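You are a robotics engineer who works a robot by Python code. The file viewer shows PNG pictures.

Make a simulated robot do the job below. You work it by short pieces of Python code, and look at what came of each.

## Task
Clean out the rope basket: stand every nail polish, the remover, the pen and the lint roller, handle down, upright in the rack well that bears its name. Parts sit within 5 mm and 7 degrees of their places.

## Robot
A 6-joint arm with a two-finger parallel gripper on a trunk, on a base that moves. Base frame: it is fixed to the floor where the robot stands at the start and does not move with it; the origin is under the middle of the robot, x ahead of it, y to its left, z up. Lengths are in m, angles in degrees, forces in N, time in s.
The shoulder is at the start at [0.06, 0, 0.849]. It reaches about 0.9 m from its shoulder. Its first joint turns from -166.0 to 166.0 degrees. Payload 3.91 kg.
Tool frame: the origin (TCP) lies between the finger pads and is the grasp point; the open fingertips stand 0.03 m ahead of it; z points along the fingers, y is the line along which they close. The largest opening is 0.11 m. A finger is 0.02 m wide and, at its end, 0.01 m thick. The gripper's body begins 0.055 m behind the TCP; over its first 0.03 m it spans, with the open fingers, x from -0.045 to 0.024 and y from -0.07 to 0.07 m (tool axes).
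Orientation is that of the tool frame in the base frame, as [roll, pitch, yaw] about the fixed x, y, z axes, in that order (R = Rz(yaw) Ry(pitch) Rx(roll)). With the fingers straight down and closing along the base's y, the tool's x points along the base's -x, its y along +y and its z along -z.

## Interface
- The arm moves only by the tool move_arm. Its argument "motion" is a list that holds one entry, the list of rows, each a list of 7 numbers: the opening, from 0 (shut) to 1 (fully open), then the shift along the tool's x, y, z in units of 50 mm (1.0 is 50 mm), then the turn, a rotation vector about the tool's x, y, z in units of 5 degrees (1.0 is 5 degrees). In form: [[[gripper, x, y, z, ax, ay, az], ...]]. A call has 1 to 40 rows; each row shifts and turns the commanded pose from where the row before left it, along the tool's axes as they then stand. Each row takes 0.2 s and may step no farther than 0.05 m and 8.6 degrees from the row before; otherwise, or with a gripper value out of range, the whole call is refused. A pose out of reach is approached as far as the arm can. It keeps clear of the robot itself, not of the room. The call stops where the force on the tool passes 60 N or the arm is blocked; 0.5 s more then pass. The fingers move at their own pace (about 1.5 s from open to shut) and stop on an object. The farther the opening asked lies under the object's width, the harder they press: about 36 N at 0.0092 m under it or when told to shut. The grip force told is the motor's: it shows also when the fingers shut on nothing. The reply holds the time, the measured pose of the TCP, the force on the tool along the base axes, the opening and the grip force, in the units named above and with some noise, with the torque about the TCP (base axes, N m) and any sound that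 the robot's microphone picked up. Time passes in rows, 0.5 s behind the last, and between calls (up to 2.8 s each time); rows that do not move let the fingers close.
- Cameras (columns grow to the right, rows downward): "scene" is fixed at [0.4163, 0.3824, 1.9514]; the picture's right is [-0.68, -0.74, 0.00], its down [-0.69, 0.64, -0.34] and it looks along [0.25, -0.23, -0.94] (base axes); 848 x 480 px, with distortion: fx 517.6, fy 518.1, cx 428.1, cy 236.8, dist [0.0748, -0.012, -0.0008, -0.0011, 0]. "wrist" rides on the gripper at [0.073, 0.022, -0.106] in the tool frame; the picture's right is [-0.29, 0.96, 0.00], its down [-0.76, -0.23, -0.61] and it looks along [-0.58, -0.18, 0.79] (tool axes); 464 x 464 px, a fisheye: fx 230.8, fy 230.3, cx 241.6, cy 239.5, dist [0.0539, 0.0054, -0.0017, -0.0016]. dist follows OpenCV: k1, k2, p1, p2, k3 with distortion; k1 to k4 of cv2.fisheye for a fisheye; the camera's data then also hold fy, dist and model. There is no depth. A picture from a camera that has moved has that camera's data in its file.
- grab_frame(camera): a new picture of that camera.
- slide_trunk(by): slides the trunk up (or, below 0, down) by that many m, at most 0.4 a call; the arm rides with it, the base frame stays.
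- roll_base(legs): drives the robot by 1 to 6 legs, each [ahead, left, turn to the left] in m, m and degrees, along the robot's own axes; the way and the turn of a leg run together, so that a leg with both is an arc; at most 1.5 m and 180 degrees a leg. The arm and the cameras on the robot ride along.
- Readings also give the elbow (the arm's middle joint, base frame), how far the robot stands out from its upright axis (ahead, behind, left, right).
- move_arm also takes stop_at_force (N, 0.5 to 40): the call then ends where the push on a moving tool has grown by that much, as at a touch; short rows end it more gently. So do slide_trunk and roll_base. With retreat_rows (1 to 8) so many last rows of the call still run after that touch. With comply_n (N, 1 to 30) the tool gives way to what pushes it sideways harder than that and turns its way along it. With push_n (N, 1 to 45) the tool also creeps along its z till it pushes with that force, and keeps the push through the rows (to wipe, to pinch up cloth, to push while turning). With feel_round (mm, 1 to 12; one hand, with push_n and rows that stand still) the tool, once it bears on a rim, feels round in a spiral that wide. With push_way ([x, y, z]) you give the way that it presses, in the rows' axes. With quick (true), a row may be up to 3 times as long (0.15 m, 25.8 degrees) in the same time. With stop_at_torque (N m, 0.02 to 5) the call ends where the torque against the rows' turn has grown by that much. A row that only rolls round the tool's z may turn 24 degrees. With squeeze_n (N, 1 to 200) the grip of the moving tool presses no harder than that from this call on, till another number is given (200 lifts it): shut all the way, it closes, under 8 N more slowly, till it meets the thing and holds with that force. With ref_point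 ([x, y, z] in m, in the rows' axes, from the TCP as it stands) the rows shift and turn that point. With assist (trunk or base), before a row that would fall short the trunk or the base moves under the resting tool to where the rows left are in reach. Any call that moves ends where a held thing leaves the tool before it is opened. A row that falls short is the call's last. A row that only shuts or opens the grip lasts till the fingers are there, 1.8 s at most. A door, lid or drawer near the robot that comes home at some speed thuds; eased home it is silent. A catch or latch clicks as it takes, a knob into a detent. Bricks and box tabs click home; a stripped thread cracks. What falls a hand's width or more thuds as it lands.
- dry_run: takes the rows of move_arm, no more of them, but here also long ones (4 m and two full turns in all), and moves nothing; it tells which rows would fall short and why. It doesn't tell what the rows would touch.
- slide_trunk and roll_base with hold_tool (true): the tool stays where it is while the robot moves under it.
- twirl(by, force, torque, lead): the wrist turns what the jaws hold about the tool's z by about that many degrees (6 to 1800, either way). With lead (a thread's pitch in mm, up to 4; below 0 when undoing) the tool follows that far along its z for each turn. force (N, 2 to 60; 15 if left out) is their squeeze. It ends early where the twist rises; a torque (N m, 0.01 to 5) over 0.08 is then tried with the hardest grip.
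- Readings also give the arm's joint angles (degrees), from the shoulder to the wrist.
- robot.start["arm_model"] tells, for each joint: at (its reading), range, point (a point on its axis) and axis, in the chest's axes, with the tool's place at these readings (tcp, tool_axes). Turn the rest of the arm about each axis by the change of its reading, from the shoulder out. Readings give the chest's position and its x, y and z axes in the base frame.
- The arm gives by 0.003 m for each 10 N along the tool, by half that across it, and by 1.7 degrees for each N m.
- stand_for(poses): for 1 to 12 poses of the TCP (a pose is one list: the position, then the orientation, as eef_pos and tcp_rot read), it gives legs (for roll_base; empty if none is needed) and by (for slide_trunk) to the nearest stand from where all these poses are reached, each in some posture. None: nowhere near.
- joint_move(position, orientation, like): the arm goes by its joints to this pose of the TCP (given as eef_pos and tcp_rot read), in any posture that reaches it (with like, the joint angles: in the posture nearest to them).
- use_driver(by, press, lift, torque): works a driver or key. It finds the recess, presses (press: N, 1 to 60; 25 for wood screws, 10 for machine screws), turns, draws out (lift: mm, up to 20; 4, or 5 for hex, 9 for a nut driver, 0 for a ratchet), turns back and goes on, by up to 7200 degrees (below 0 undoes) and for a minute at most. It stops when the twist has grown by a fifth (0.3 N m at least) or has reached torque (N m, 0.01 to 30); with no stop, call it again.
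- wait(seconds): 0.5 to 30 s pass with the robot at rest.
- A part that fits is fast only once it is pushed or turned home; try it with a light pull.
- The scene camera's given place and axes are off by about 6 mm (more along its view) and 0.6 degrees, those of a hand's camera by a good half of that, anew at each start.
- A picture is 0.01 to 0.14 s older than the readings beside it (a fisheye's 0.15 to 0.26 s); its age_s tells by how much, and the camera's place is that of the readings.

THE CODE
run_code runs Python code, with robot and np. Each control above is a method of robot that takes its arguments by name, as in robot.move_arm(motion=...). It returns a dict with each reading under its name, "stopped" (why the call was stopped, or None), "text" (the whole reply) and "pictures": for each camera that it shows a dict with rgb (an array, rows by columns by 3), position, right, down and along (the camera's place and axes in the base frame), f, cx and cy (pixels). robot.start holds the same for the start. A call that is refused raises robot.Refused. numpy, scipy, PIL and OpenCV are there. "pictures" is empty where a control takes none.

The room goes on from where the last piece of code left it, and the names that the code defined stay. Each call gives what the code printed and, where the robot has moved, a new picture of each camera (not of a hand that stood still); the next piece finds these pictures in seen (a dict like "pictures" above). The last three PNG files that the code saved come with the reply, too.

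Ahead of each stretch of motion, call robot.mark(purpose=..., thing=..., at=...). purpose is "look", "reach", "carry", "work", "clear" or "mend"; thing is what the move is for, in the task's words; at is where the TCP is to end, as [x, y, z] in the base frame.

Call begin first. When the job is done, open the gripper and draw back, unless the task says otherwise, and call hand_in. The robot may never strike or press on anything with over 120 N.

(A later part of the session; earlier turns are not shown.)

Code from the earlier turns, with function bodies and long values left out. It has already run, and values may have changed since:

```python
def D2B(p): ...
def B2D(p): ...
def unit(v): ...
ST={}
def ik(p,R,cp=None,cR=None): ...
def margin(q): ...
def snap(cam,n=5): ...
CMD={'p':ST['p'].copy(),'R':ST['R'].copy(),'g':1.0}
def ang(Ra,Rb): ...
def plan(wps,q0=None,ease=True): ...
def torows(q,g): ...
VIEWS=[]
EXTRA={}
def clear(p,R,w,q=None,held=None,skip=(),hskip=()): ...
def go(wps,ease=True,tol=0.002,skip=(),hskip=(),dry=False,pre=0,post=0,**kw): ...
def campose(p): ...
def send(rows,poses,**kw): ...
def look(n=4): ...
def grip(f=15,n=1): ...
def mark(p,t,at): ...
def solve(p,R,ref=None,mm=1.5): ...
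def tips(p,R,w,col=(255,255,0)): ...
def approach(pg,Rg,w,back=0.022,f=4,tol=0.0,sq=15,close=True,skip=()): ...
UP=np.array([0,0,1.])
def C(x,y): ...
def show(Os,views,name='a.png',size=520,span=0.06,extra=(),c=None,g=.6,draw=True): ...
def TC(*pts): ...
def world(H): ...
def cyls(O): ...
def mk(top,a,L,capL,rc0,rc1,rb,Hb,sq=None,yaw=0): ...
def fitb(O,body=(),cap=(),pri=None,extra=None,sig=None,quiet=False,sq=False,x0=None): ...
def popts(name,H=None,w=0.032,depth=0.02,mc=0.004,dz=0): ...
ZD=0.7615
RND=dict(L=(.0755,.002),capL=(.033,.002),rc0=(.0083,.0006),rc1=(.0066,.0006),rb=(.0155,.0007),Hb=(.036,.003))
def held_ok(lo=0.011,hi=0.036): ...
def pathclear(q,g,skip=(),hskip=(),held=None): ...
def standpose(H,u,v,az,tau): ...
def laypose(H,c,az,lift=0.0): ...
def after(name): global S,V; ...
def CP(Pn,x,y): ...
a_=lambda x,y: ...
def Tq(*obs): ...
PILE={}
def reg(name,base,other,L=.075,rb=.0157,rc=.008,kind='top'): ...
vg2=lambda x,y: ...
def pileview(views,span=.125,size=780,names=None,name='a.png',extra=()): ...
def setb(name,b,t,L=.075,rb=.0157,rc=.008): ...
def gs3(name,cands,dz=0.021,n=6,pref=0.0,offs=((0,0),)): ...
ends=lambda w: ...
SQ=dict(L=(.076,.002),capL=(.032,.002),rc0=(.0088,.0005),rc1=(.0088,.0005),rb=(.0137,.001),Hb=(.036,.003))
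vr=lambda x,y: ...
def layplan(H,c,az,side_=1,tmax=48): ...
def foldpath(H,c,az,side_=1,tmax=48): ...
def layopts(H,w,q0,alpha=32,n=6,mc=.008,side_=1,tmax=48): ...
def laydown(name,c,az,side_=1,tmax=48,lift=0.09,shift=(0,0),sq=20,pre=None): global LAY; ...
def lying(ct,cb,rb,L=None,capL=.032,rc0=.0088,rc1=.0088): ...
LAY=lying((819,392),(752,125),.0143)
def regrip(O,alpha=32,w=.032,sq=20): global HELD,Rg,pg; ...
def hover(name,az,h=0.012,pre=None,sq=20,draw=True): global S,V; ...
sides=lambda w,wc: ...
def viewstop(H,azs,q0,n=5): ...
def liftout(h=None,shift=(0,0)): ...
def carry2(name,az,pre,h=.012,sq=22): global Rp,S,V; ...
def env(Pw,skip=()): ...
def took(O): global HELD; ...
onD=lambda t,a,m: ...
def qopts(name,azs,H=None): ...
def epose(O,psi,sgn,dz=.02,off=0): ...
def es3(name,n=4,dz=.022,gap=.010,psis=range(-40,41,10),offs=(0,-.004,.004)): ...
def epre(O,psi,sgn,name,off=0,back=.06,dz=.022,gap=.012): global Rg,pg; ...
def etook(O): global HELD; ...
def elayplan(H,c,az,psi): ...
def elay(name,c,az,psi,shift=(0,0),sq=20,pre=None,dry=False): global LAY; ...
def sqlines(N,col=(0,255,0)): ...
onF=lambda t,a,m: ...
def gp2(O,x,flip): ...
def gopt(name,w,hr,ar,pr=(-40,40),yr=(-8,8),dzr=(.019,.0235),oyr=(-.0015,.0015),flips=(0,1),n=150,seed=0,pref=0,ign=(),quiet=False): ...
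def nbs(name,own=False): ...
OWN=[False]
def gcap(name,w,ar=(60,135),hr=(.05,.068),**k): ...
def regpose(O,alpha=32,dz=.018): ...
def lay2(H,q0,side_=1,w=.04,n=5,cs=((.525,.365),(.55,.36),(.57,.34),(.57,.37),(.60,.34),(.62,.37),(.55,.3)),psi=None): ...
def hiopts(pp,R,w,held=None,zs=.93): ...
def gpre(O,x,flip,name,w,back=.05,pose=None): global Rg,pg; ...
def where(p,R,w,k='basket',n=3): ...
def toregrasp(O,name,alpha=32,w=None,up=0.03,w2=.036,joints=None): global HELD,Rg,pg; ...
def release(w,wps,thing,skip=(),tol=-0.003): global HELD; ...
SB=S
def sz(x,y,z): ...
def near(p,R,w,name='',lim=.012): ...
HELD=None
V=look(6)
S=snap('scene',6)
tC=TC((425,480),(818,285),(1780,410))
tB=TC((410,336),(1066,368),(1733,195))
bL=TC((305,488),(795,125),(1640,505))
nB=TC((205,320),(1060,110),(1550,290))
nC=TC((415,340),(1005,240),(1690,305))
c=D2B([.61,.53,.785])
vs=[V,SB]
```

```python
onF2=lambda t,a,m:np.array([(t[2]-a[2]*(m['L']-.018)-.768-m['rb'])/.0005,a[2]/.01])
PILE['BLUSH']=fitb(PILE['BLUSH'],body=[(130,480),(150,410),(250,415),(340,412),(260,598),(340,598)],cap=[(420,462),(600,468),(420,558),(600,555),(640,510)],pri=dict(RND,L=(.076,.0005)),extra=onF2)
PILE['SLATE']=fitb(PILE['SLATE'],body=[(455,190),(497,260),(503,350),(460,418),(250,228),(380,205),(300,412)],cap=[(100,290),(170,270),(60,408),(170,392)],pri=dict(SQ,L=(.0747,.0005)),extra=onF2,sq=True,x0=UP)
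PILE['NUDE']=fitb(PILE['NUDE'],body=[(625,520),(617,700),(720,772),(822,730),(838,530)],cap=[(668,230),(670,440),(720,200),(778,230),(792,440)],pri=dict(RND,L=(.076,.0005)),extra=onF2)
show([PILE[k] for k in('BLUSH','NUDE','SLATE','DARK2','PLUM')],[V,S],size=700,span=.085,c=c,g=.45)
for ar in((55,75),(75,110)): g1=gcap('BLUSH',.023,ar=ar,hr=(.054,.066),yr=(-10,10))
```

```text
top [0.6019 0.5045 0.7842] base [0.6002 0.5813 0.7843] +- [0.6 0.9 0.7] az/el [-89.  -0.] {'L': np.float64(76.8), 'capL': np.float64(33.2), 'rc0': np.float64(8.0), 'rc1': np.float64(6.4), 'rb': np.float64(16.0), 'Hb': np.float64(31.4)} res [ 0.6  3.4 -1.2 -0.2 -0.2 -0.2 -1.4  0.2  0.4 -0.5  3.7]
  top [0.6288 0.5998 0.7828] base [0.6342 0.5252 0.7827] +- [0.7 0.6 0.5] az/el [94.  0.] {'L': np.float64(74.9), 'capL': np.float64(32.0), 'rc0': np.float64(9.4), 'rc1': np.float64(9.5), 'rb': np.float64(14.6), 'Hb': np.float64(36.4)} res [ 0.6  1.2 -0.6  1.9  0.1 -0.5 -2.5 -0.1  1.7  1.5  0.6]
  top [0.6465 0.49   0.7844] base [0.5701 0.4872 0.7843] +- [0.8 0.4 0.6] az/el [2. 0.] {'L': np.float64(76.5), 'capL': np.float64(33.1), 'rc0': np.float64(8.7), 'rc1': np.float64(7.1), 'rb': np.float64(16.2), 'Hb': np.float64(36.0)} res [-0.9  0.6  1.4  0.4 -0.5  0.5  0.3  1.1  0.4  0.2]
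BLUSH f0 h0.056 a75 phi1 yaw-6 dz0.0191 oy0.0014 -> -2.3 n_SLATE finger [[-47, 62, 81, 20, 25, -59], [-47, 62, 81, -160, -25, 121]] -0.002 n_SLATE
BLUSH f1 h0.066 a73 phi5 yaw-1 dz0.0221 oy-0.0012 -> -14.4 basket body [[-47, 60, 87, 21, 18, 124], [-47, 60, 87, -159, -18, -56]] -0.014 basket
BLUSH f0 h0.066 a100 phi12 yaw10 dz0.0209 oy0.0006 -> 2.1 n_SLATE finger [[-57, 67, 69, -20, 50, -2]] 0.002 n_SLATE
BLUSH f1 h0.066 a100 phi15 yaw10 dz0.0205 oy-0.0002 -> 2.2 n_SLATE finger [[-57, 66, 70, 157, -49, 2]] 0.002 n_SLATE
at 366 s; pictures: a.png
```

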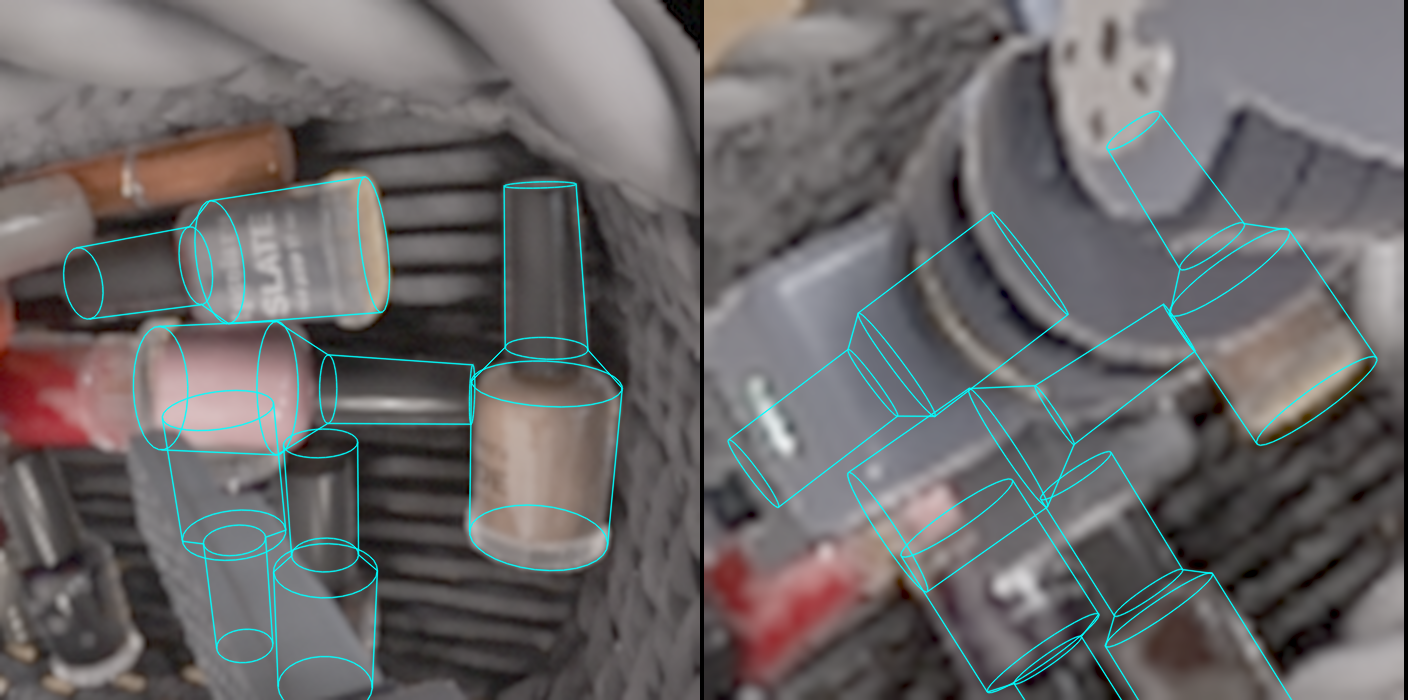

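```python
PILE['PLUM']['b']=PILE['PLUM']['b']+D2B([-.008,0,0]);PENX=[(D2B([.652,.548,.776]),unit(D2B([0,.1,0.])),.11,.007)]
g1=gcap('BLUSH',.022,ar=(80,110),hr=(.054,.067),yr=(-10,-2),pr=(-10,15),flips=(1,))
g1=gcap('BLUSH',.022,ar=(80,110),hr=(.054,.067),yr=(-2,2),pr=(-10,8),flips=(1,))
```

```text
BLUSH f1 h0.066 a110 phi15 yaw-2 dz0.0203 oy-0.0014 -> 0.4 n_NUDE finger [[-59, 71, 60, 156, -64, -10]] 0.000 n_NUDE
BLUSH f1 h0.067 a99 phi8 yaw2 dz0.0194 oy-0.0014 -> 1.3 n_NUDE finger [[-55, 66, 69, -15, 50, 164]] 0.001 n_NUDE
at 366 s; pictures: none, as the robot has not moved
```

```python
O=PILE['BLUSH'];xB=np.array([.0645,99,8,1,.021,-.001]);pg,Rg=gp2(O,xB,1);pp=pg-Rg[:,2]*.04;hi=pp+UP*.055
nbs('');qh=solve(hi,Rg);print(np.round(qh),np.round(solve(pp,Rg)))
wl=[dict(q=qh,j=1,g=.023/.11,b=3,wv=8.2),dict(p=pp,R=Rg,v=.022)]
mark('reach','BLUSH nail polish',pg)
try: r=go(wl,tol=.005)
finally: EXTRA.clear()
V=look(6);S=snap('scene',6);show([PILE[k] for k in('BLUSH','NUDE','SLATE','DARK2')],[V,S],size=800,span=.06,c=pg+Rg[:,2]*.02,extra=tips(pg,Rg,.023),g=.45)
```

```text
[-56.  56.  69. -13.  60. 161.] [-56.  62.  68. -14.  55. 163.]
  rows 18 clear -0.0129 basket finger row 8 jmargin 9
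Traceback (most recent call last):
  File "code188", line 5, in <module>
    try: r=go(wl,tol=.005)
           ~~^^^^^^^^^^^^^
  File "code16", line 83, in go
    if c[0]<tol: raise ValueError('collision')
                 ^^^^^^^^^^^^^^^^^^^^^^^^^^^^^
ValueError: collision
at 366 s; pictures: none, as the robot has not moved
```

```python
nbs('')
wl=[dict(p=hi,R=Rg,g=.023/.11,b=3,wv=6),dict(p=pp,R=Rg,v=.022)]
try:
    qq,gg=plan(wl);print(np.round(qq),pathclear(qq,gg,(),(),None))
finally: EXTRA.clear()
```

```text
[[-48.  52.  90.  82.  15. 158.]
 [-48.  52.  89.  75.  16. 162.]
 [-47.  52.  88.  65.  18. 168.]
 [-47.  52.  87.  56.  20. 173.]
 [-47.  52.  85.  46.  23. 177.]
 [-47.  52.  84.  39.  26. 180.]
 [-47.  52.  82.  32.  29. 181.]
 [-48.  52.  81.  27.  32. 181.]
 [-48.  52.  79.  22.  35. 181.]
 [-48.  53.  78.  18.  39. 180.]
 [-49.  53.  76.  14.  42. 179.]
 [-50.  53.  75.  10.  44. 177.]
 [-50.  54.  74.   7.  47. 176.]
 [-51.  54.  72.   4.  50. 174.]
 [-52.  55.  71.   1.  52. 172.]
 [-53.  55.  70.  -3.  54. 169.]
 [-54.  55.  70.  -6.  56. 167.]
 [-55.  56.  69.  -9.  58. 165.]
 [-55.  56.  69. -11.  59. 163.]
 [-56.  58.  69. -13.  58. 162.]
 [-56.  60.  69. -13.  57. 162.]
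 [-56.  62.  68. -14.  55. 163.]
 [-56.  62.  68. -14.  55. 163.]] (0.02040865519557245, 'basket', 'body', 23)
at 366 s; pictures: none, as the robot has not moved
```

```python
def goq(q,g,tol=.002,skip=(),hskip=(),**kw):
    c=pathclear(q,g,skip,hskip,HELD);print('  rows',len(q),'clear %.4f %s %s row %d'%c,'jmargin %.0f'%min(margin(x) for x in q))
    if c[0]<tol or min(margin(x) for x in q)<0: raise ValueError('collision/limit')
    rows,poses=torows(q,g);mx=max(np.linalg.norm(r[4:])*5 for r in rows);assert mx<8.6,mx
    return send(rows,poses,**kw)
nbs('')
try:
    qq[:,5]=np.minimum(qq[:,5],np.interp(np.arange(len(qq)),[0,4,16,22],[158,165,165,165]))
    r=goq(qq,gg,tol=.005)
finally: EXTRA.clear()
V=look(6);S=snap('scene',6);show([PILE[k] for k in('BLUSH','NUDE','SLATE','DARK2')],[V,S],size=800,span=.06,c=pg+Rg[:,2]*.02,extra=tips(pg,Rg,.023),g=.45)
```

```text
rows 23 clear 0.0204 basket body row 23 jmargin 7
t371 D[0.5915 0.5258 0.8408] err[-0.6 -0.2 -3. ] w0.0226 gf0 F[0.8, 0.0, 0.3] T[0.03, 0.0, 0.05] q[-56  62  68 -13  55 162]
at 371 s; pictures: scene, wrist, a.png
```

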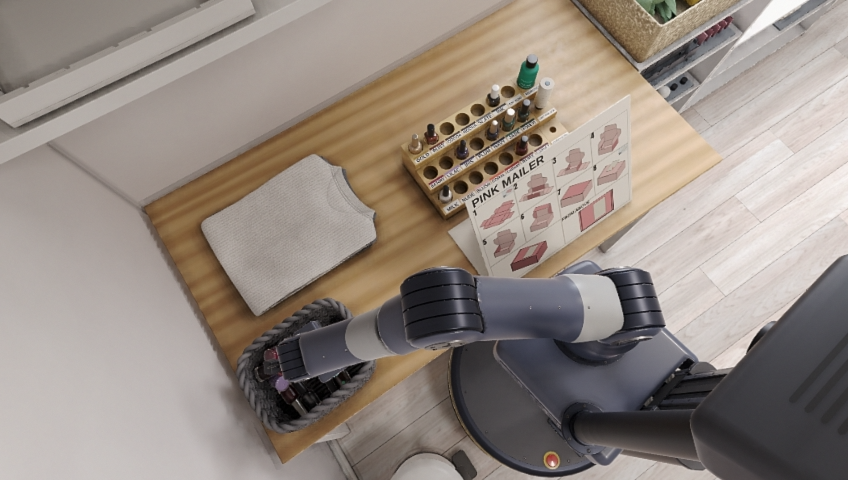

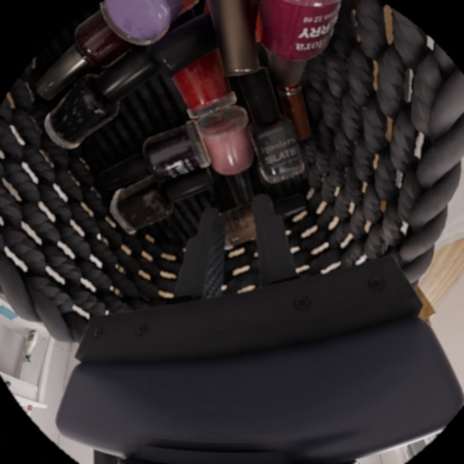

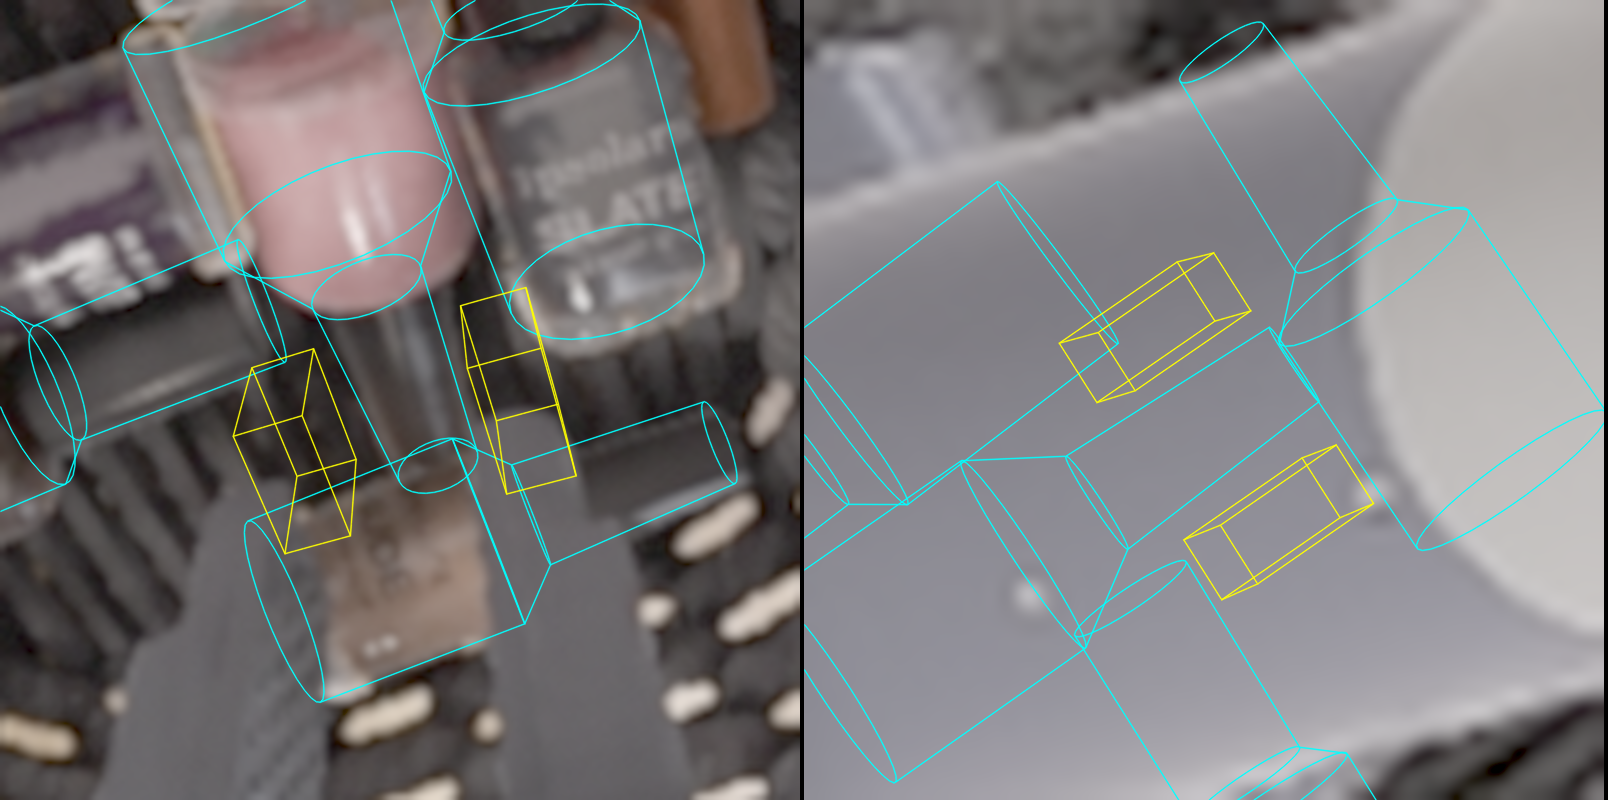

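```python
c=D2B([.61,.54,.785]);vs=[V,VIEWS[-2]]
show([PILE['BLUSH']],vs,size=900,span=.07,c=c,draw=False,g=.42)
```

```text
at 371 s; pictures: a.png
```

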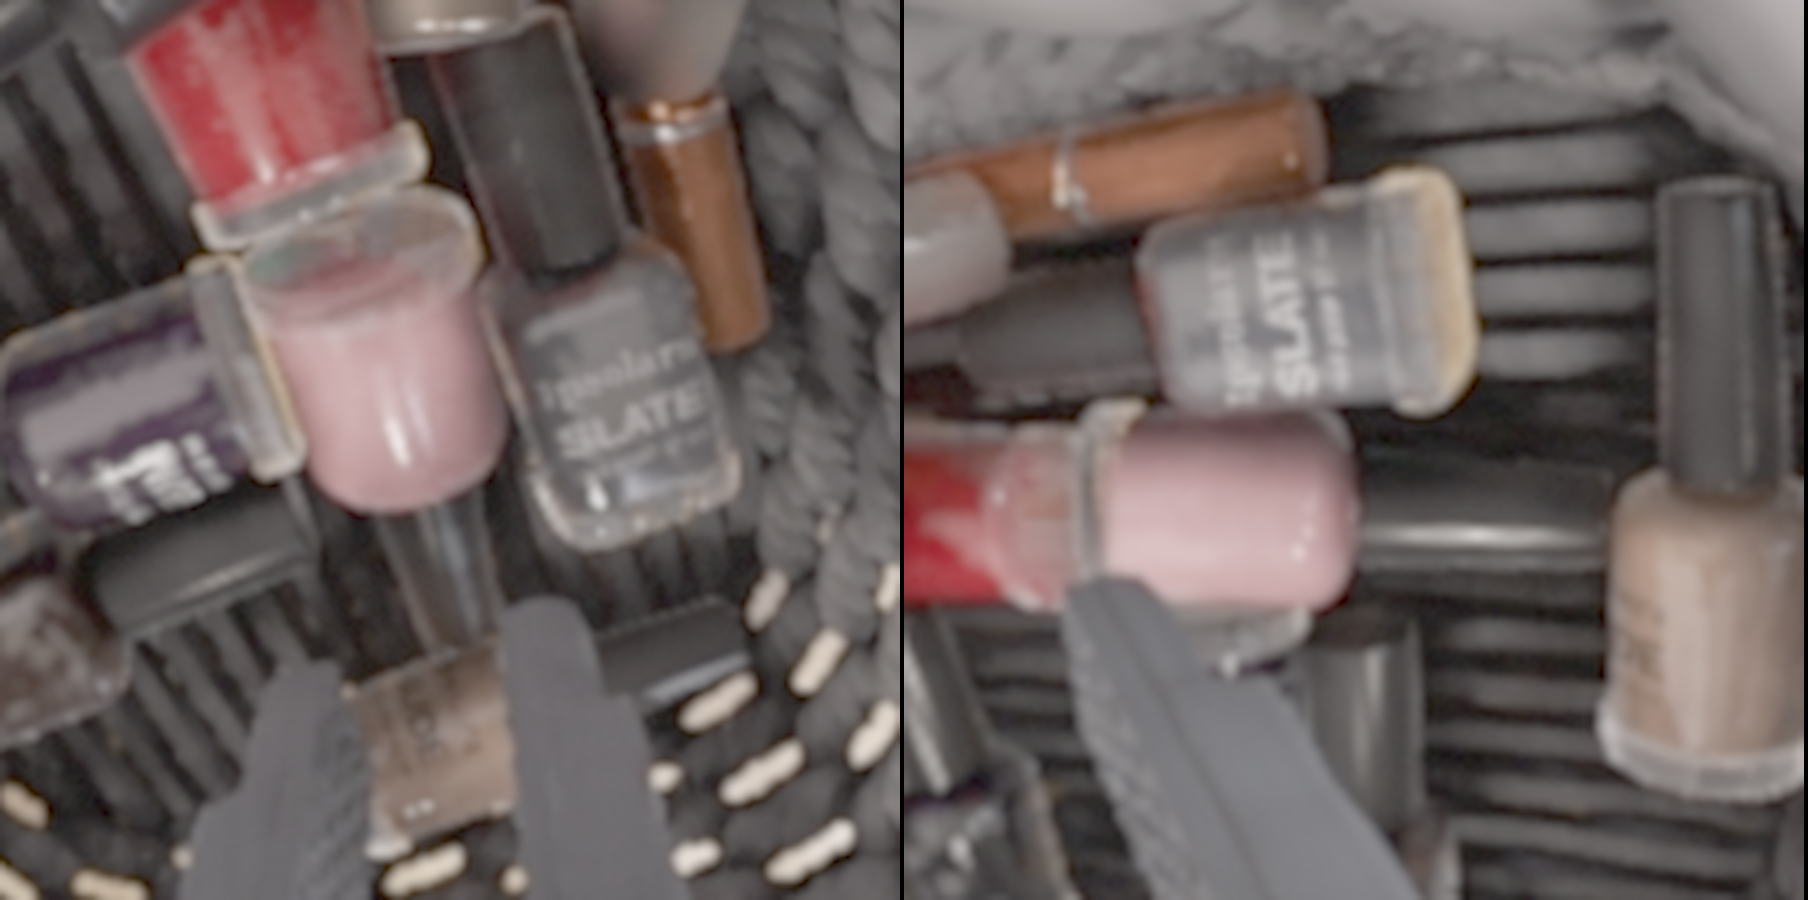

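```python
A=fitb(PILE['BLUSH'],body=[(243,280),(320,212),(420,187),(472,225),(310,470),(505,420),(1072,480),(1092,402),(1220,412),(1310,410),(1200,612),(1300,608)],cap=[(378,530),(420,640),(485,500),(502,610),(1380,452),(1590,462),(1380,568),(1590,565)],pri=dict(RND,L=(.076,.0005)))
B=fitb(PILE['SLATE'],body=[(487,300),(530,490),(600,550),(700,515),(742,470),(690,270),(1420,168),(1468,240),(1478,340),(1430,418),(1200,212),(1340,185),(1250,412)],cap=[(440,80),(495,250),(580,60),(622,220),(1030,270),(1120,250),(990,395),(1120,385)],pri=dict(SQ,L=(.0747,.0005)),sq=True,x0=UP)
pe=TC((735,338),(1310,140));pr=TC((675,125),(1072,182));TC((275,470),(1290,630));TC((590,540),(1440,400))
print(B2D(V['tp']),B2D(VIEWS[-2]['tp']),B2D(campose(V)[0]),B2D(campose(VIEWS[-2])[0]))
```

```text
top [0.6016 0.5051 0.7815] base [0.6056 0.5791 0.7986] +- [0.3 0.5 1.7] az/el [-93. -13.] {'L': np.float64(76.1), 'capL': np.float64(32.3), 'rc0': np.float64(8.6), 'rc1': np.float64(7.1), 'rb': np.float64(14.8), 'Hb': np.float64(36.0)} res [-0.3 -0.1  3.1  0.6 -0.4 -1.5 -2.   1.6 -1.8 -1.6  2.   0.2 -0.6  0.3  0.6  0.6 -0.3  0.3  0.5 -0.3]
  top [0.6317 0.5997 0.7871] base [0.6349 0.5251 0.7883] +- [0.4 0.7 1.6] az/el [92. -1.] {'L': np.float64(74.7), 'capL': np.float64(31.8), 'rc0': np.float64(9.1), 'rc1': np.float64(9.1), 'rb': np.float64(14.5), 'Hb': np.float64(34.8)} res [-1.2 -0.1 -2.3 -1.1  0.6  2.   1.   1.6  1.4  2.8 -2.3 -0.9 -0.3 -1.9 -0.4  1.2 -0.1 -0.9  0.5  2.1  2.9]
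  tri [0.656  0.5433 0.7838] [array([-1.3,  1.1]), array([-1. , -1.3])]
  tri [0.6532 0.5789 0.7858] [array([-0.1,  0.1]), array([-0.1, -0.1])]
  tri [0.5843 0.5509 0.791 ] [array([-0.5,  0.5]), array([-0.2, -0.5])]
  tri [0.623  0.5254 0.7985] [array([-1.7,  1.7]), array([-1. , -2.2])]
[0.5916 0.5259 0.8425] [0.598  0.5723 0.8947] [0.5916 0.5259 0.8425] [0.598  0.5723 0.8947]
at 371 s; pictures: none, as the robot has not moved
```

```python
PILE['BLUSH']=O=A;PILE['SLATE']=B;PENX=[(pe,unit(pr-pe),.11,.0065)];PILE['DARK2']['b']=PILE['DARK2']['b']+D2B([-.004,0,0])
g1=gcap('BLUSH',.022,ar=(106,118),hr=(.056,.067),yr=(-4,4),pr=(2,12),flips=(1,),dzr=(.021,.023))
xB=g1[0][0];pg,Rg=gp2(O,xB,1);print(ang(Rg,CMD['R']));near(pg,Rg,.022,'BLUSH',.006)
```

```text
BLUSH f1 h0.067 a110 phi12 yaw4 dz0.0219 oy-0.0006 -> 3.4 n_NUDE finger [] 
10.948925976780085
   basket 0.0035 body [-0.037  0.047 -0.063  0.008] [0.6237 0.4813 0.8794]
   n_NUDE 0.0034 finger [-0.005  0.016  0.017  0.005] [0.615  0.5071 0.7919]
   n_SLATE 0.0034 finger [0.005 0.016 0.017 0.005] [0.6169 0.5169 0.791 ]
   n_DARK2 0.0047 finger [ 0.005 -0.016  0.017  0.005] [0.5861 0.5223 0.7843]
at 371 s; pictures: none, as the robot has not moved
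```

```python
def gfix(name,w,R,hs,dzs=(.021,.022,.023),oys=(-.001,0,.001),own=True):
    O=PILE[name];OWN[0]=own;nbs(name);OWN[0]=False;out=[]
    for h in hs:
        for dz in dzs:
            for oy in oys:
                p=O['b']+O['a']*h-R[:,2]*dz+R[:,1]*oy;c=min(clear(p,R,w),clear(p-R[:,2]*.012,R,w));out.append((min(c[0],.003)-abs(oy)*.3-dz*.2,p,h,dz,oy,c))
    EXTRA.clear();b=max(out,key=lambda o:o[0]);print('  ',b[2:]);return b[1]
Rg=CMD['R'].copy();pg=gfix('BLUSH',.0226,Rg,np.arange(.058,.0685,.002))
r=approach(pg,Rg,.0226,tol=-.002,sq=22)
print(took(O),HELD['b'],HELD['a'])
V=look(5);S=snap('scene',6);show([world(HELD)],[V],size=700,span=.06,g=.45)
```

```text
(np.float64(0.066), 0.021, -0.001, (0.0005238100531550702, 'n_SLATE', 'finger'))
  rows 8 clear 0.0090 basket body row 8 jmargin 9
t373 D[0.5958 0.5213 0.8197] err[  3.2  -5.3 -23. ] w0.0226 gf0 F[-0.2, -0.1, -0.5] T[0.01, -0.01, 0.01] q[-55  65  68 -14  52 162] STOP: stopped in row 6: the force on the tool changed by as much as was asked; the commanded pose now lies on the row's line, as far along as the tool got
  left to go 0.0160
False [0.0606 0.     0.013 ] [-0.9306  0.      0.3659]
at 373 s; pictures: scene, wrist, a.png
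```

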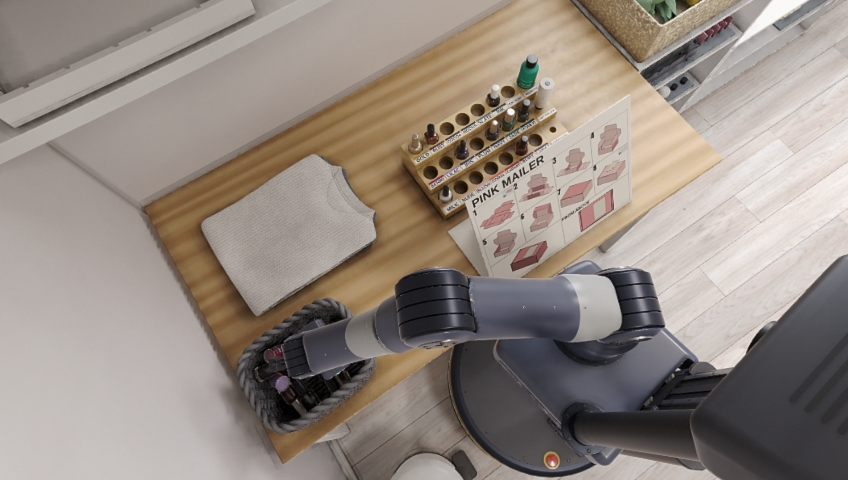

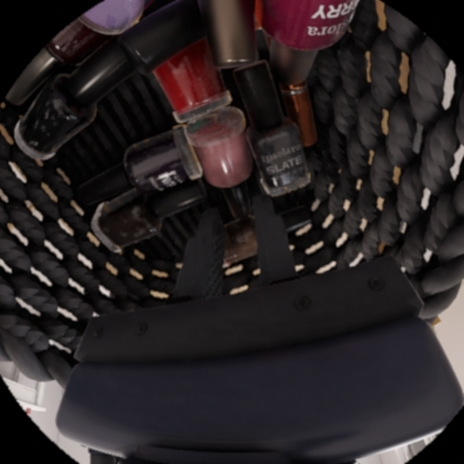

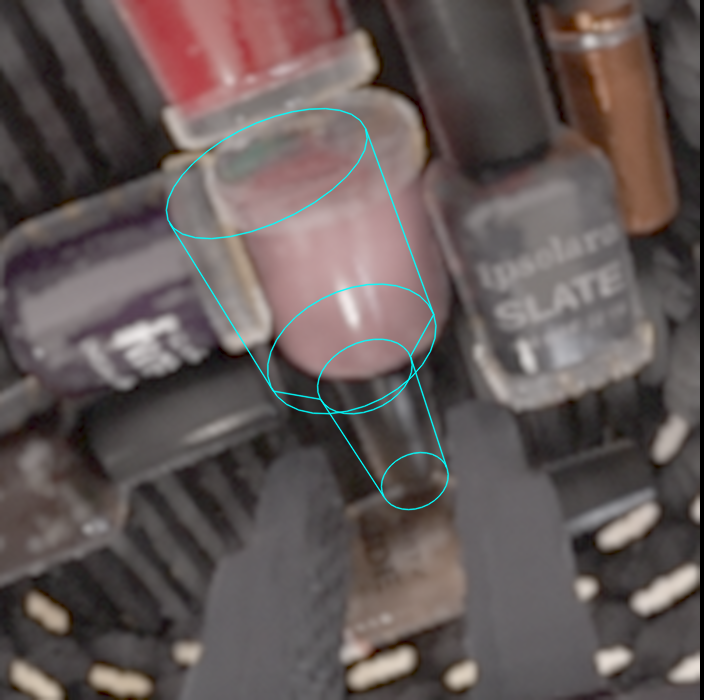

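```python
HELD=None;near(CMD['p'],CMD['R'],.0226,'',.012)
V=look(8);show([PILE[k] for k in('BLUSH','NUDE','SLATE','DARK2')],[V],size=850,span=.045,c=CMD['p']+CMD['R'][:,2]*.03,extra=tips(CMD['p'],CMD['R'],.0226),g=.4,name='b.png')
show([O],[V],size=850,span=.045,c=CMD['p']+CMD['R'][:,2]*.03,draw=False,g=.4)
```

```text
n_NUDE 0.0053 finger [-0.005 -0.016  0.025  0.005] [0.5832 0.5124 0.7938]
   n_BLUSH 0.0044 finger [0.005 0.016 0.025 0.005] [0.6151 0.5224 0.7966]
   n_SLATE 0.0023 finger [0.005 0.016 0.025 0.005] [0.6151 0.5224 0.7966]
   n_DARK2 0.0064 finger [ 0.005 -0.016  0.025  0.005] [0.5834 0.5222 0.7923]
at 373 s; pictures: b.png, a.png
```

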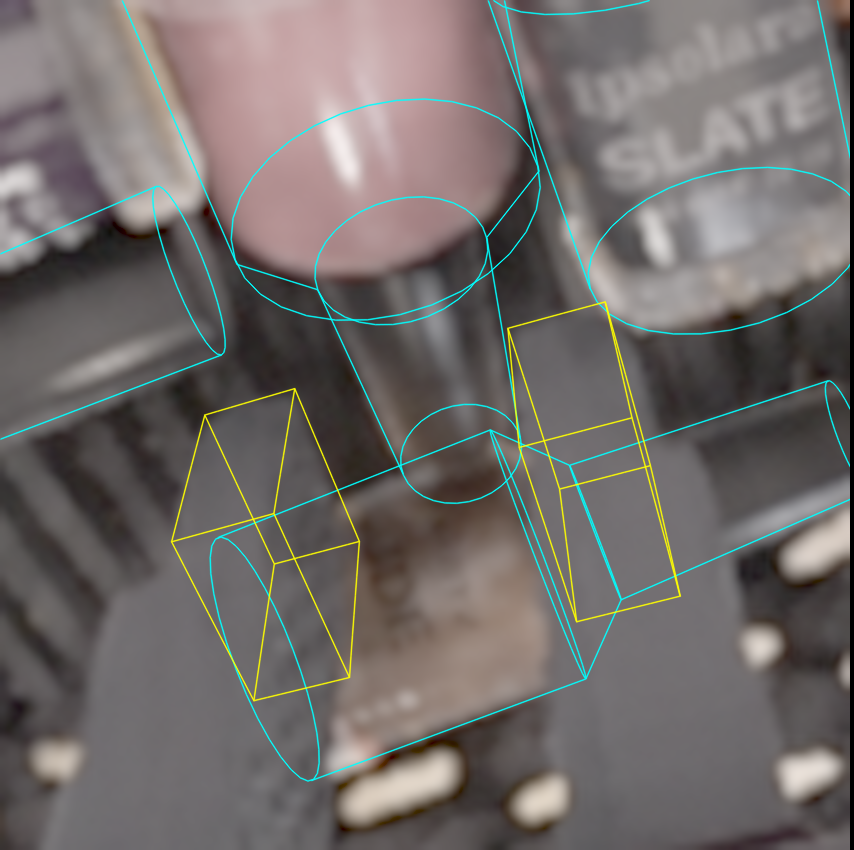

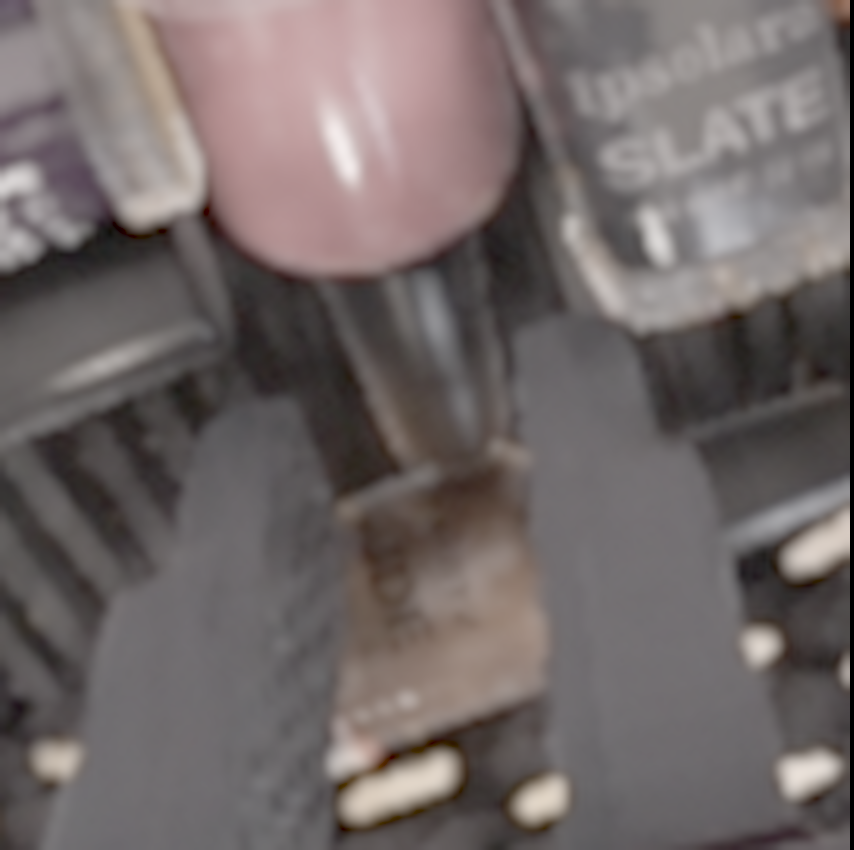

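```python
_cyls=cyls
def cyls(O):
    L=list(_cyls(O))
    if O.get('sq') is not None and np.ndim(O['sq'])==1:
        x=unit(O['sq']-O['a']*(O['sq']@O['a']));y=np.cross(O['a'],x);r=O['prof'][0][1]-.0045
        L+=[(O['b']+r*(x*i+y*j),O['a'],O['prof'][1][0],.0045) for i in(-1,1) for j in(-1,1)]
    return L
def gopt(name,w,hr,ar,pr=(-40,40),yr=(-8,8),dzr=(.019,.0235),oyr=(-.0015,.0015),flips=(0,1),n=150,seed=0,pref=0,ign=(),quiet=False,backs=(.012,.025,.045),cap=.005):
    O=PILE[name];nbs(name);[EXTRA.pop('n_'+k,None) for k in ign];rng=np.random.default_rng(seed);B=np.array([hr,ar,pr,yr,dzr,oyr],float);best=[]
    def cl(x,f):
        p,R=gp2(O,x,f);c=clear(p,R,w)
        if c[0]>-.005: c=min([c]+[clear(p-R[:,2]*d,R,w) for d in backs])
        if c[0]>-.005:
            m=max([min(margin(q)-4,q[4]-12) for q in ik(p,R)]+[-50])
            if m<0: c=(min(c[0],0)+m*.0003-.001,'limit','')
        return c
    for f in flips:
        cost=lambda u:-min(cl(B[:,0]+np.clip(u,0,1)*(B[:,1]-B[:,0]),f)[0],cap)+pref*(B[1,0]+np.clip(u[1],0,1)*(B[1,1]-B[1,0]))+.0004*(abs(u[3]-.5)+abs(u[5]-.5)+np.clip(u[4],0,1))
        U=rng.random((n,6));cs=np.array([cost(u) for u in U]);res=[]
        for u in U[np.argsort(cs)[:2]]:
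            c0=cost(u)
            for sg in np.geomspace(.25,.02,150):
                u2=np.clip(u+rng.normal(size=6)*sg*(rng.random(6)<.6),0,1);c2=cost(u2)
                if c2<c0: u,c0=u2,c2
            res.append((c0,u))
        u=min(res,key=lambda r:r[0])[1];x=B[:,0]+u*(B[:,1]-B[:,0]);p,R=gp2(O,x,f);qs=[q for q in ik(p,R) if margin(q)>2 and q[4]>0];c=cl(x,f)
        if not quiet: print(name,'f%d'%f,'h%.3f a%.0f phi%.0f yaw%.0f dz%.4f oy%.4f'%tuple(x),'-> %.1f %s %s'%(c[0]*1e3,c[1],c[2]),[np.round(q).astype(int).tolist() for q in qs],'%.3f %s'%clear(p,R,w,qs[0])[:2] if qs else '')
        best.append((x,f))
    EXTRA.clear();return best
near(CMD['p'],CMD['R'],.0226,'',.008)
g1=gcap('BLUSH',.019,ar=(85,125),hr=(.054,.068),yr=(-12,12),pr=(0,30),flips=(1,),dzr=(.022,.0245),oyr=(-.001,.001),backs=(.008,.016))
```

```text
n_NUDE 0.0053 finger [-0.005 -0.016  0.025  0.005] [0.5832 0.5124 0.7938]
   n_BLUSH 0.0044 finger [0.005 0.016 0.025 0.005] [0.6151 0.5224 0.7966]
   n_SLATE 0.0011 finger [0.005 0.016 0.025 0.005] [0.6151 0.5224 0.7966]
   n_DARK2 0.0064 finger [ 0.005 -0.016  0.025  0.005] [0.5834 0.5222 0.7923]
BLUSH f1 h0.066 a108 phi9 yaw0 dz0.0238 oy-0.0010 -> 2.5 n_SLATE finger [[-54, 65, 71, -14, 47, 168]] 0.002 n_SLATE
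at 373 s; pictures: none, as the robot has not moved
```

```python
pg,Rg=gp2(O,g1[0][0],1);d_=(pg-CMD['p'])@Rg[:,2];print(CMD['R'].T@(pg-CMD['p']))
r=go([dict(p=pg-Rg[:,2]*(d_+.0005),R=Rg,g=.019/.11,v=.003,wv=2,b=0),dict(p=pg-Rg[:,2]*(d_-.0005),v=.001,b=0),dict(p=pg,v=.005)],tol=-.002,stop_at_force=4);left=(pg-CMD['p'])@Rg[:,2];print(left)
if left<.003: grip(22);print(took(O),HELD['b'],HELD['a'])
V=look(6);show([O],[V],size=700,span=.05,extra=tips(CMD['p'],CMD['R'],ST['w']),g=.42)
```

```text
[-0.0019  0.0003  0.0133]
  rows 9 clear 0.0033 basket body row 9 jmargin 4
t375 D[0.5984 0.5149 0.8052] err[ 0.2 -2.5 -1.8] w0.0189 gf0 F[1.2, -0.4, -0.3] T[-0.01, -0.02, 0.0] q[-54  65  71 -14  46 168]
-0.0007290916355104175
t376 D[0.5984 0.5152 0.8056] err[ 0.1 -1.3 -0.8] w0.0138 gf21 F[-0.2, -0.3, 0.0] T[0.0, 0.01, -0.02] q[-54  65  71 -14  47 168] mean force: [0.31, -0.31, 0.28]
True [0.064  0.     0.0017] [-0.9483  0.      0.3173]
at 376 s; pictures: scene, wrist, a.png
```

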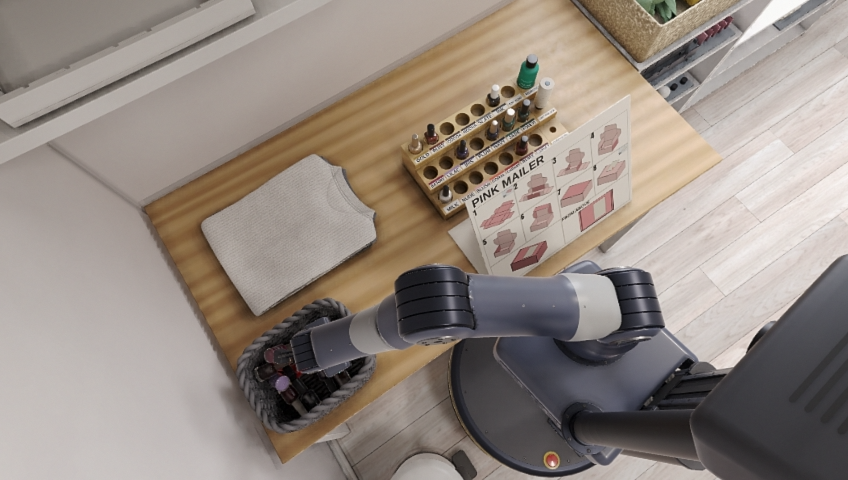

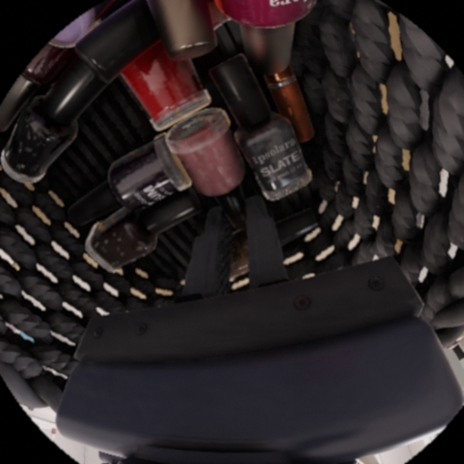

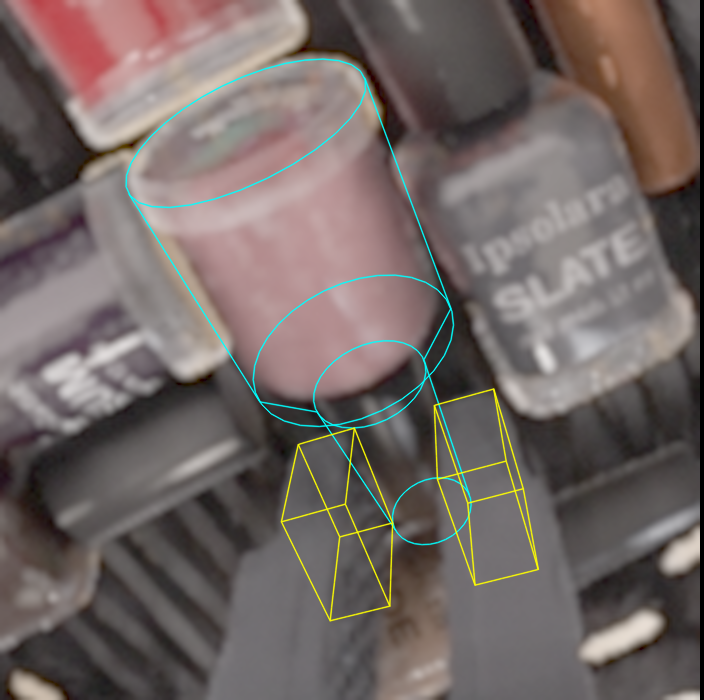

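```python
PILE.pop('BLUSH')
def layre(name,c=(.57,.34),az=-25,side_=1,shift=(0,0),w=.03,sq=22,pre=None,alpha=32,tmax=48):
    global V,S
    r=laydown(name,c,az,side_=side_,lift=None,shift=shift,sq=sq,pre=pre,tmax=tmax)
    if not held_ok(.008,.04) or abs(CMD['p'][2]-ZD)>.06: print('STOPPED EARLY');return r
    r=toregrasp(LAY,name,w=w,alpha=alpha)
    V=look(5);S=snap('scene',6);show([LAY],[V,S],size=700,span=.06);return r
r=layre('BLUSH nail polish',shift=(0,.004),w=.028)
```

```text
rows 18 clear 0.0184 desk held row 18 jmargin 4
t380 D[0.5715 0.34   0.8171] err[-1.   1.5  0.9] w0.0138 gf21 F[-0.6, 0.2, -0.5] T[-0.01, -0.05, -0.03] q[-50  52 108 -48  25 128]
  rows 7 clear 0.0024 desk finger row 7 jmargin 39
t382 D[0.5719 0.3392 0.8027] err[ -0.4   0.1 -13.8] w0.0137 gf21 F[0.5, 0.2, -0.6] T[-0.01, -0.02, 0.01] q[-50  54 108 -51  24 131] STOP: stopped in row 6: the force on the tool changed by as much as was asked; the commanded pose now lies on the row's line, as far along as the tool got
  above plan by 0.0045
  rows 18 clear 0.0030 start contact row 0
t386 D[0.6087 0.3217 0.8236] err[ 0.8 -0.8  1.9] w0.0355 gf0 F[0.5, 0.3, -0.3] T[0.0, 0.04, 0.0] q[-14  71  79  39  80  22]
at 386 s; pictures: scene, wrist, a.png
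```

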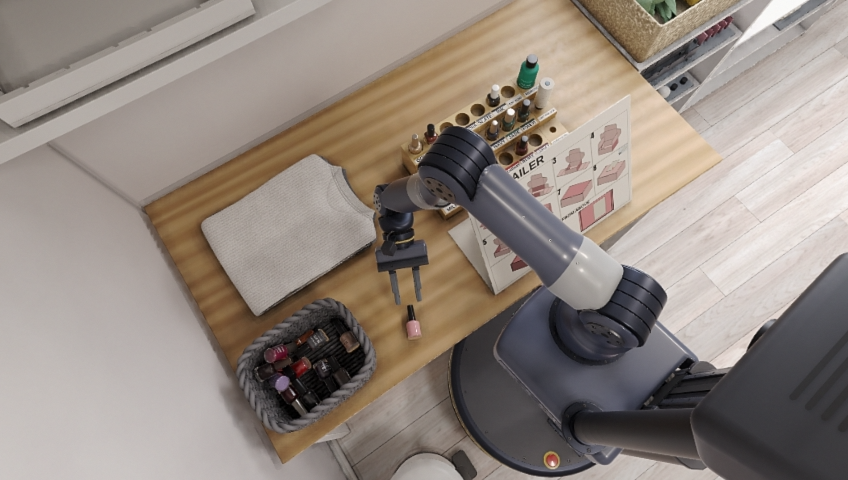

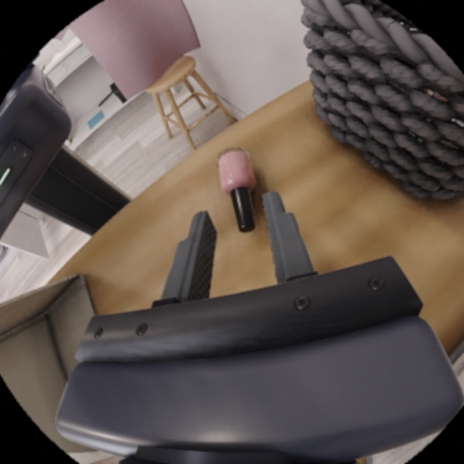

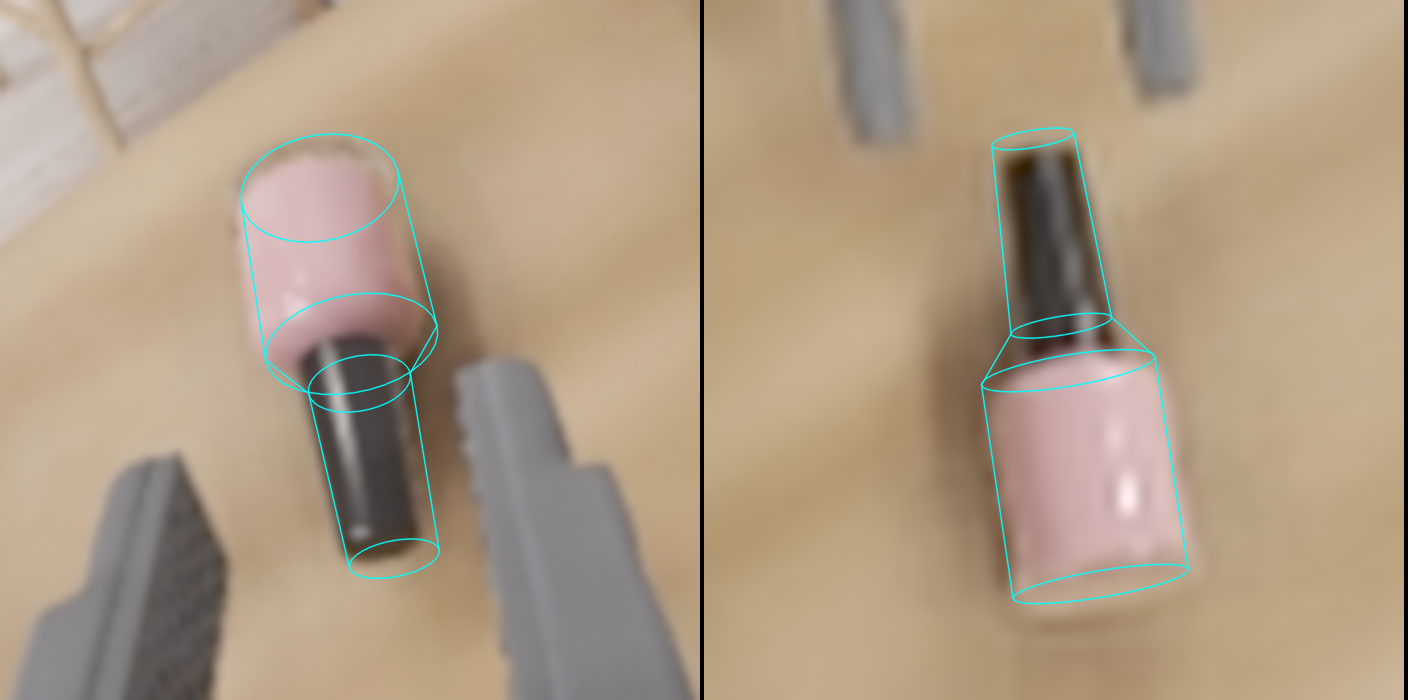

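```python
O=fitb(LAY,body=[(234,200),(248,335),(260,160),(325,138),(385,165),(420,310),(985,420),(1008,580),(1168,400),(1192,560),(1100,612)],cap=[(300,390),(338,535),(378,560),(418,530),(395,380),(1003,180),(1017,330),(1082,170),(1108,320),(1040,150)],pri=RND,extra=onD)
r=regrip(O,w=.028);print(HELD['b'],HELD['a']);o=popts('BLUSH',w=.023);qopts('BLUSH',[180,-150,-120,-90,-60,60,90,120,150])
```

```text
top [0.5841 0.3317 0.7765] base [0.5167 0.3634 0.7759] +- [0.9 0.5 0.8] az/el [-25.   0.] {'L': np.float64(74.5), 'capL': np.float64(30.3), 'rc0': np.float64(8.2), 'rc1': np.float64(6.3), 'rb': np.float64(14.9), 'Hb': np.float64(36.0)} res [ 0.1  1.4 -1.  -0.8 -0.7 -1.3  1.9  1.9 -0.4 -0.5  1.9  0.8 -0.2  0.  -0.5 -1.3  1.2  0.9 -0.6 -1.  -0.8]
  rows 7 clear 0.0038 desk finger row 7 jmargin 35
t389 D[0.5823 0.3336 0.788 ] err[0.8 0.6 0. ] w0.0281 gf0 F[0.3, -0.3, 0.4] T[0.0, 0.0, 0.01] q[-17  74  81  42  75  19]
t390 D[0.5827 0.3335 0.7885] err[0.9 0.2 0.5] w0.0150 gf18 F[-0.3, -0.5, -1.2] T[-0.02, 0.01, -0.01] q[-17  74  81  42  75  19] mean force: [-0.13, 0.05, 0.26]
[0.0283 0.     0.0674] [-0.5295  0.     -0.8483]
BLUSH -120:4(rack-finger)/v9 -80:4(rack-finger)/v-5 -70:5(card-arm)/v-11 80:4(rack-finger)/v44 140:5(IRIS-body)/v65 150:4(IRIS-finger)/v63
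180 no ik
-150 [  6.  64.  71. -15.  75. 159.] m13 -0.0207 RUST cam 0.0193 RUST cam
-120 [  1.  60.  80. -28.  63. 145.] m27 0.0027 rack finger 0.0219 IRIS finger
-90 [ -2.  55.  93. -45.  48. 135.] m37 0.0016 rack finger 0.0270 IRIS finger
-60 [ -1.  51. 105. -71.  31. 134.] m38 -0.0122 card wrist -0.0067 card wrist
60 [  30.   53.  101.   59.   38. -133.] m39 -0.0270 card cam -0.0216 card cam
90 [  29.   57.   88.   38.   54. -139.] m33 0.0016 rack finger 0.0270 IRIS finger
120 [  25.   61.   76.   23.   68. -150.] m22 0.0027 rack finger 0.0219 IRIS finger
150 [  19.   65.   68.   10.   78. -166.] m6 0.0030 IRIS finger 0.0226 IRIS finger
at 390 s; pictures: scene, wrist
```

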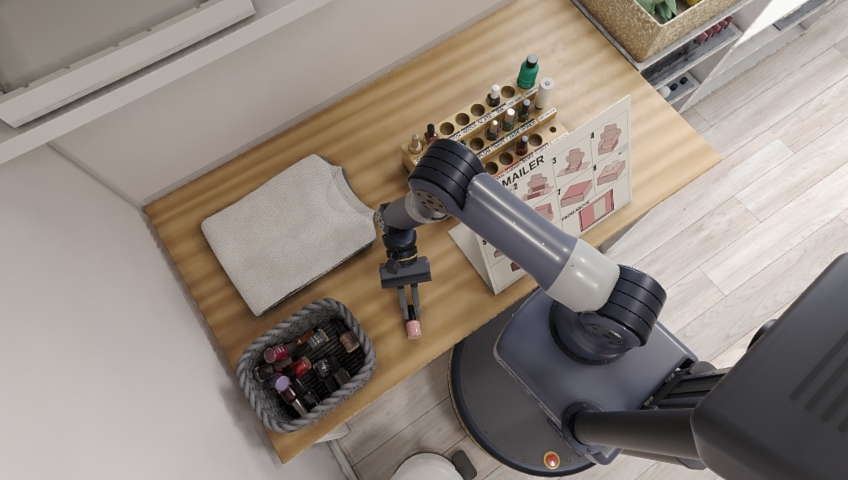

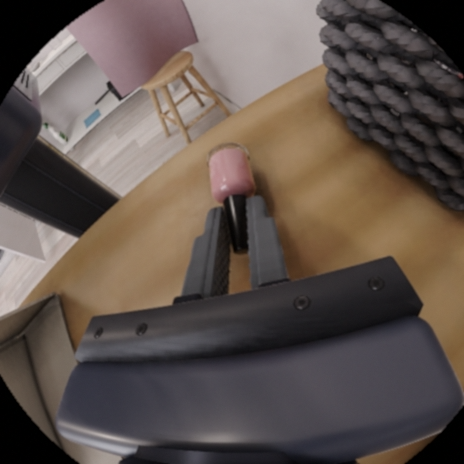

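```python
qopts('BLUSH',[-135,-130,-125,-120,-85,-80,-75]);r=hover('BLUSH',-123)
```

```text
-135 [  4.  62.  75. -21.  70. 152.] m20 -0.0186 GOLD cam 0.0154 GOLD cam
-130 [  3.  61.  77. -24.  68. 150.] m22 -0.0141 GOLD cam 0.0161 GOLD cam
-125 [  2.  60.  79. -26.  66. 147.] m25 -0.0040 GOLD cam 0.0194 GOLD cam
-120 [  1.  60.  80. -28.  63. 145.] m27 0.0027 rack finger 0.0219 IRIS finger
-85 [ -2.  54.  95. -48.  45. 134.] m38 0.0019 rack finger 0.0274 IRIS finger
-80 [ -2.  54.  97. -52.  42. 134.] m38 0.0023 rack finger 0.0252 card body
-75 [ -2.  53.  99. -56.  40. 133.] m39 0.0028 rack finger 0.0202 card body
  rows 23 clear 0.0104 rack held row 22 jmargin 26
t396 D[0.7601 0.0328 0.8769] err[-0.1 -0.4 -1.8] w0.0150 gf18 F[-0.5, -1.0, -1.4] T[0.0, 0.04, 0.01] q[  2  56  80 -26  68 145]
  localize: only 1 wells
at 396 s; pictures: scene, wrist, a.png
```

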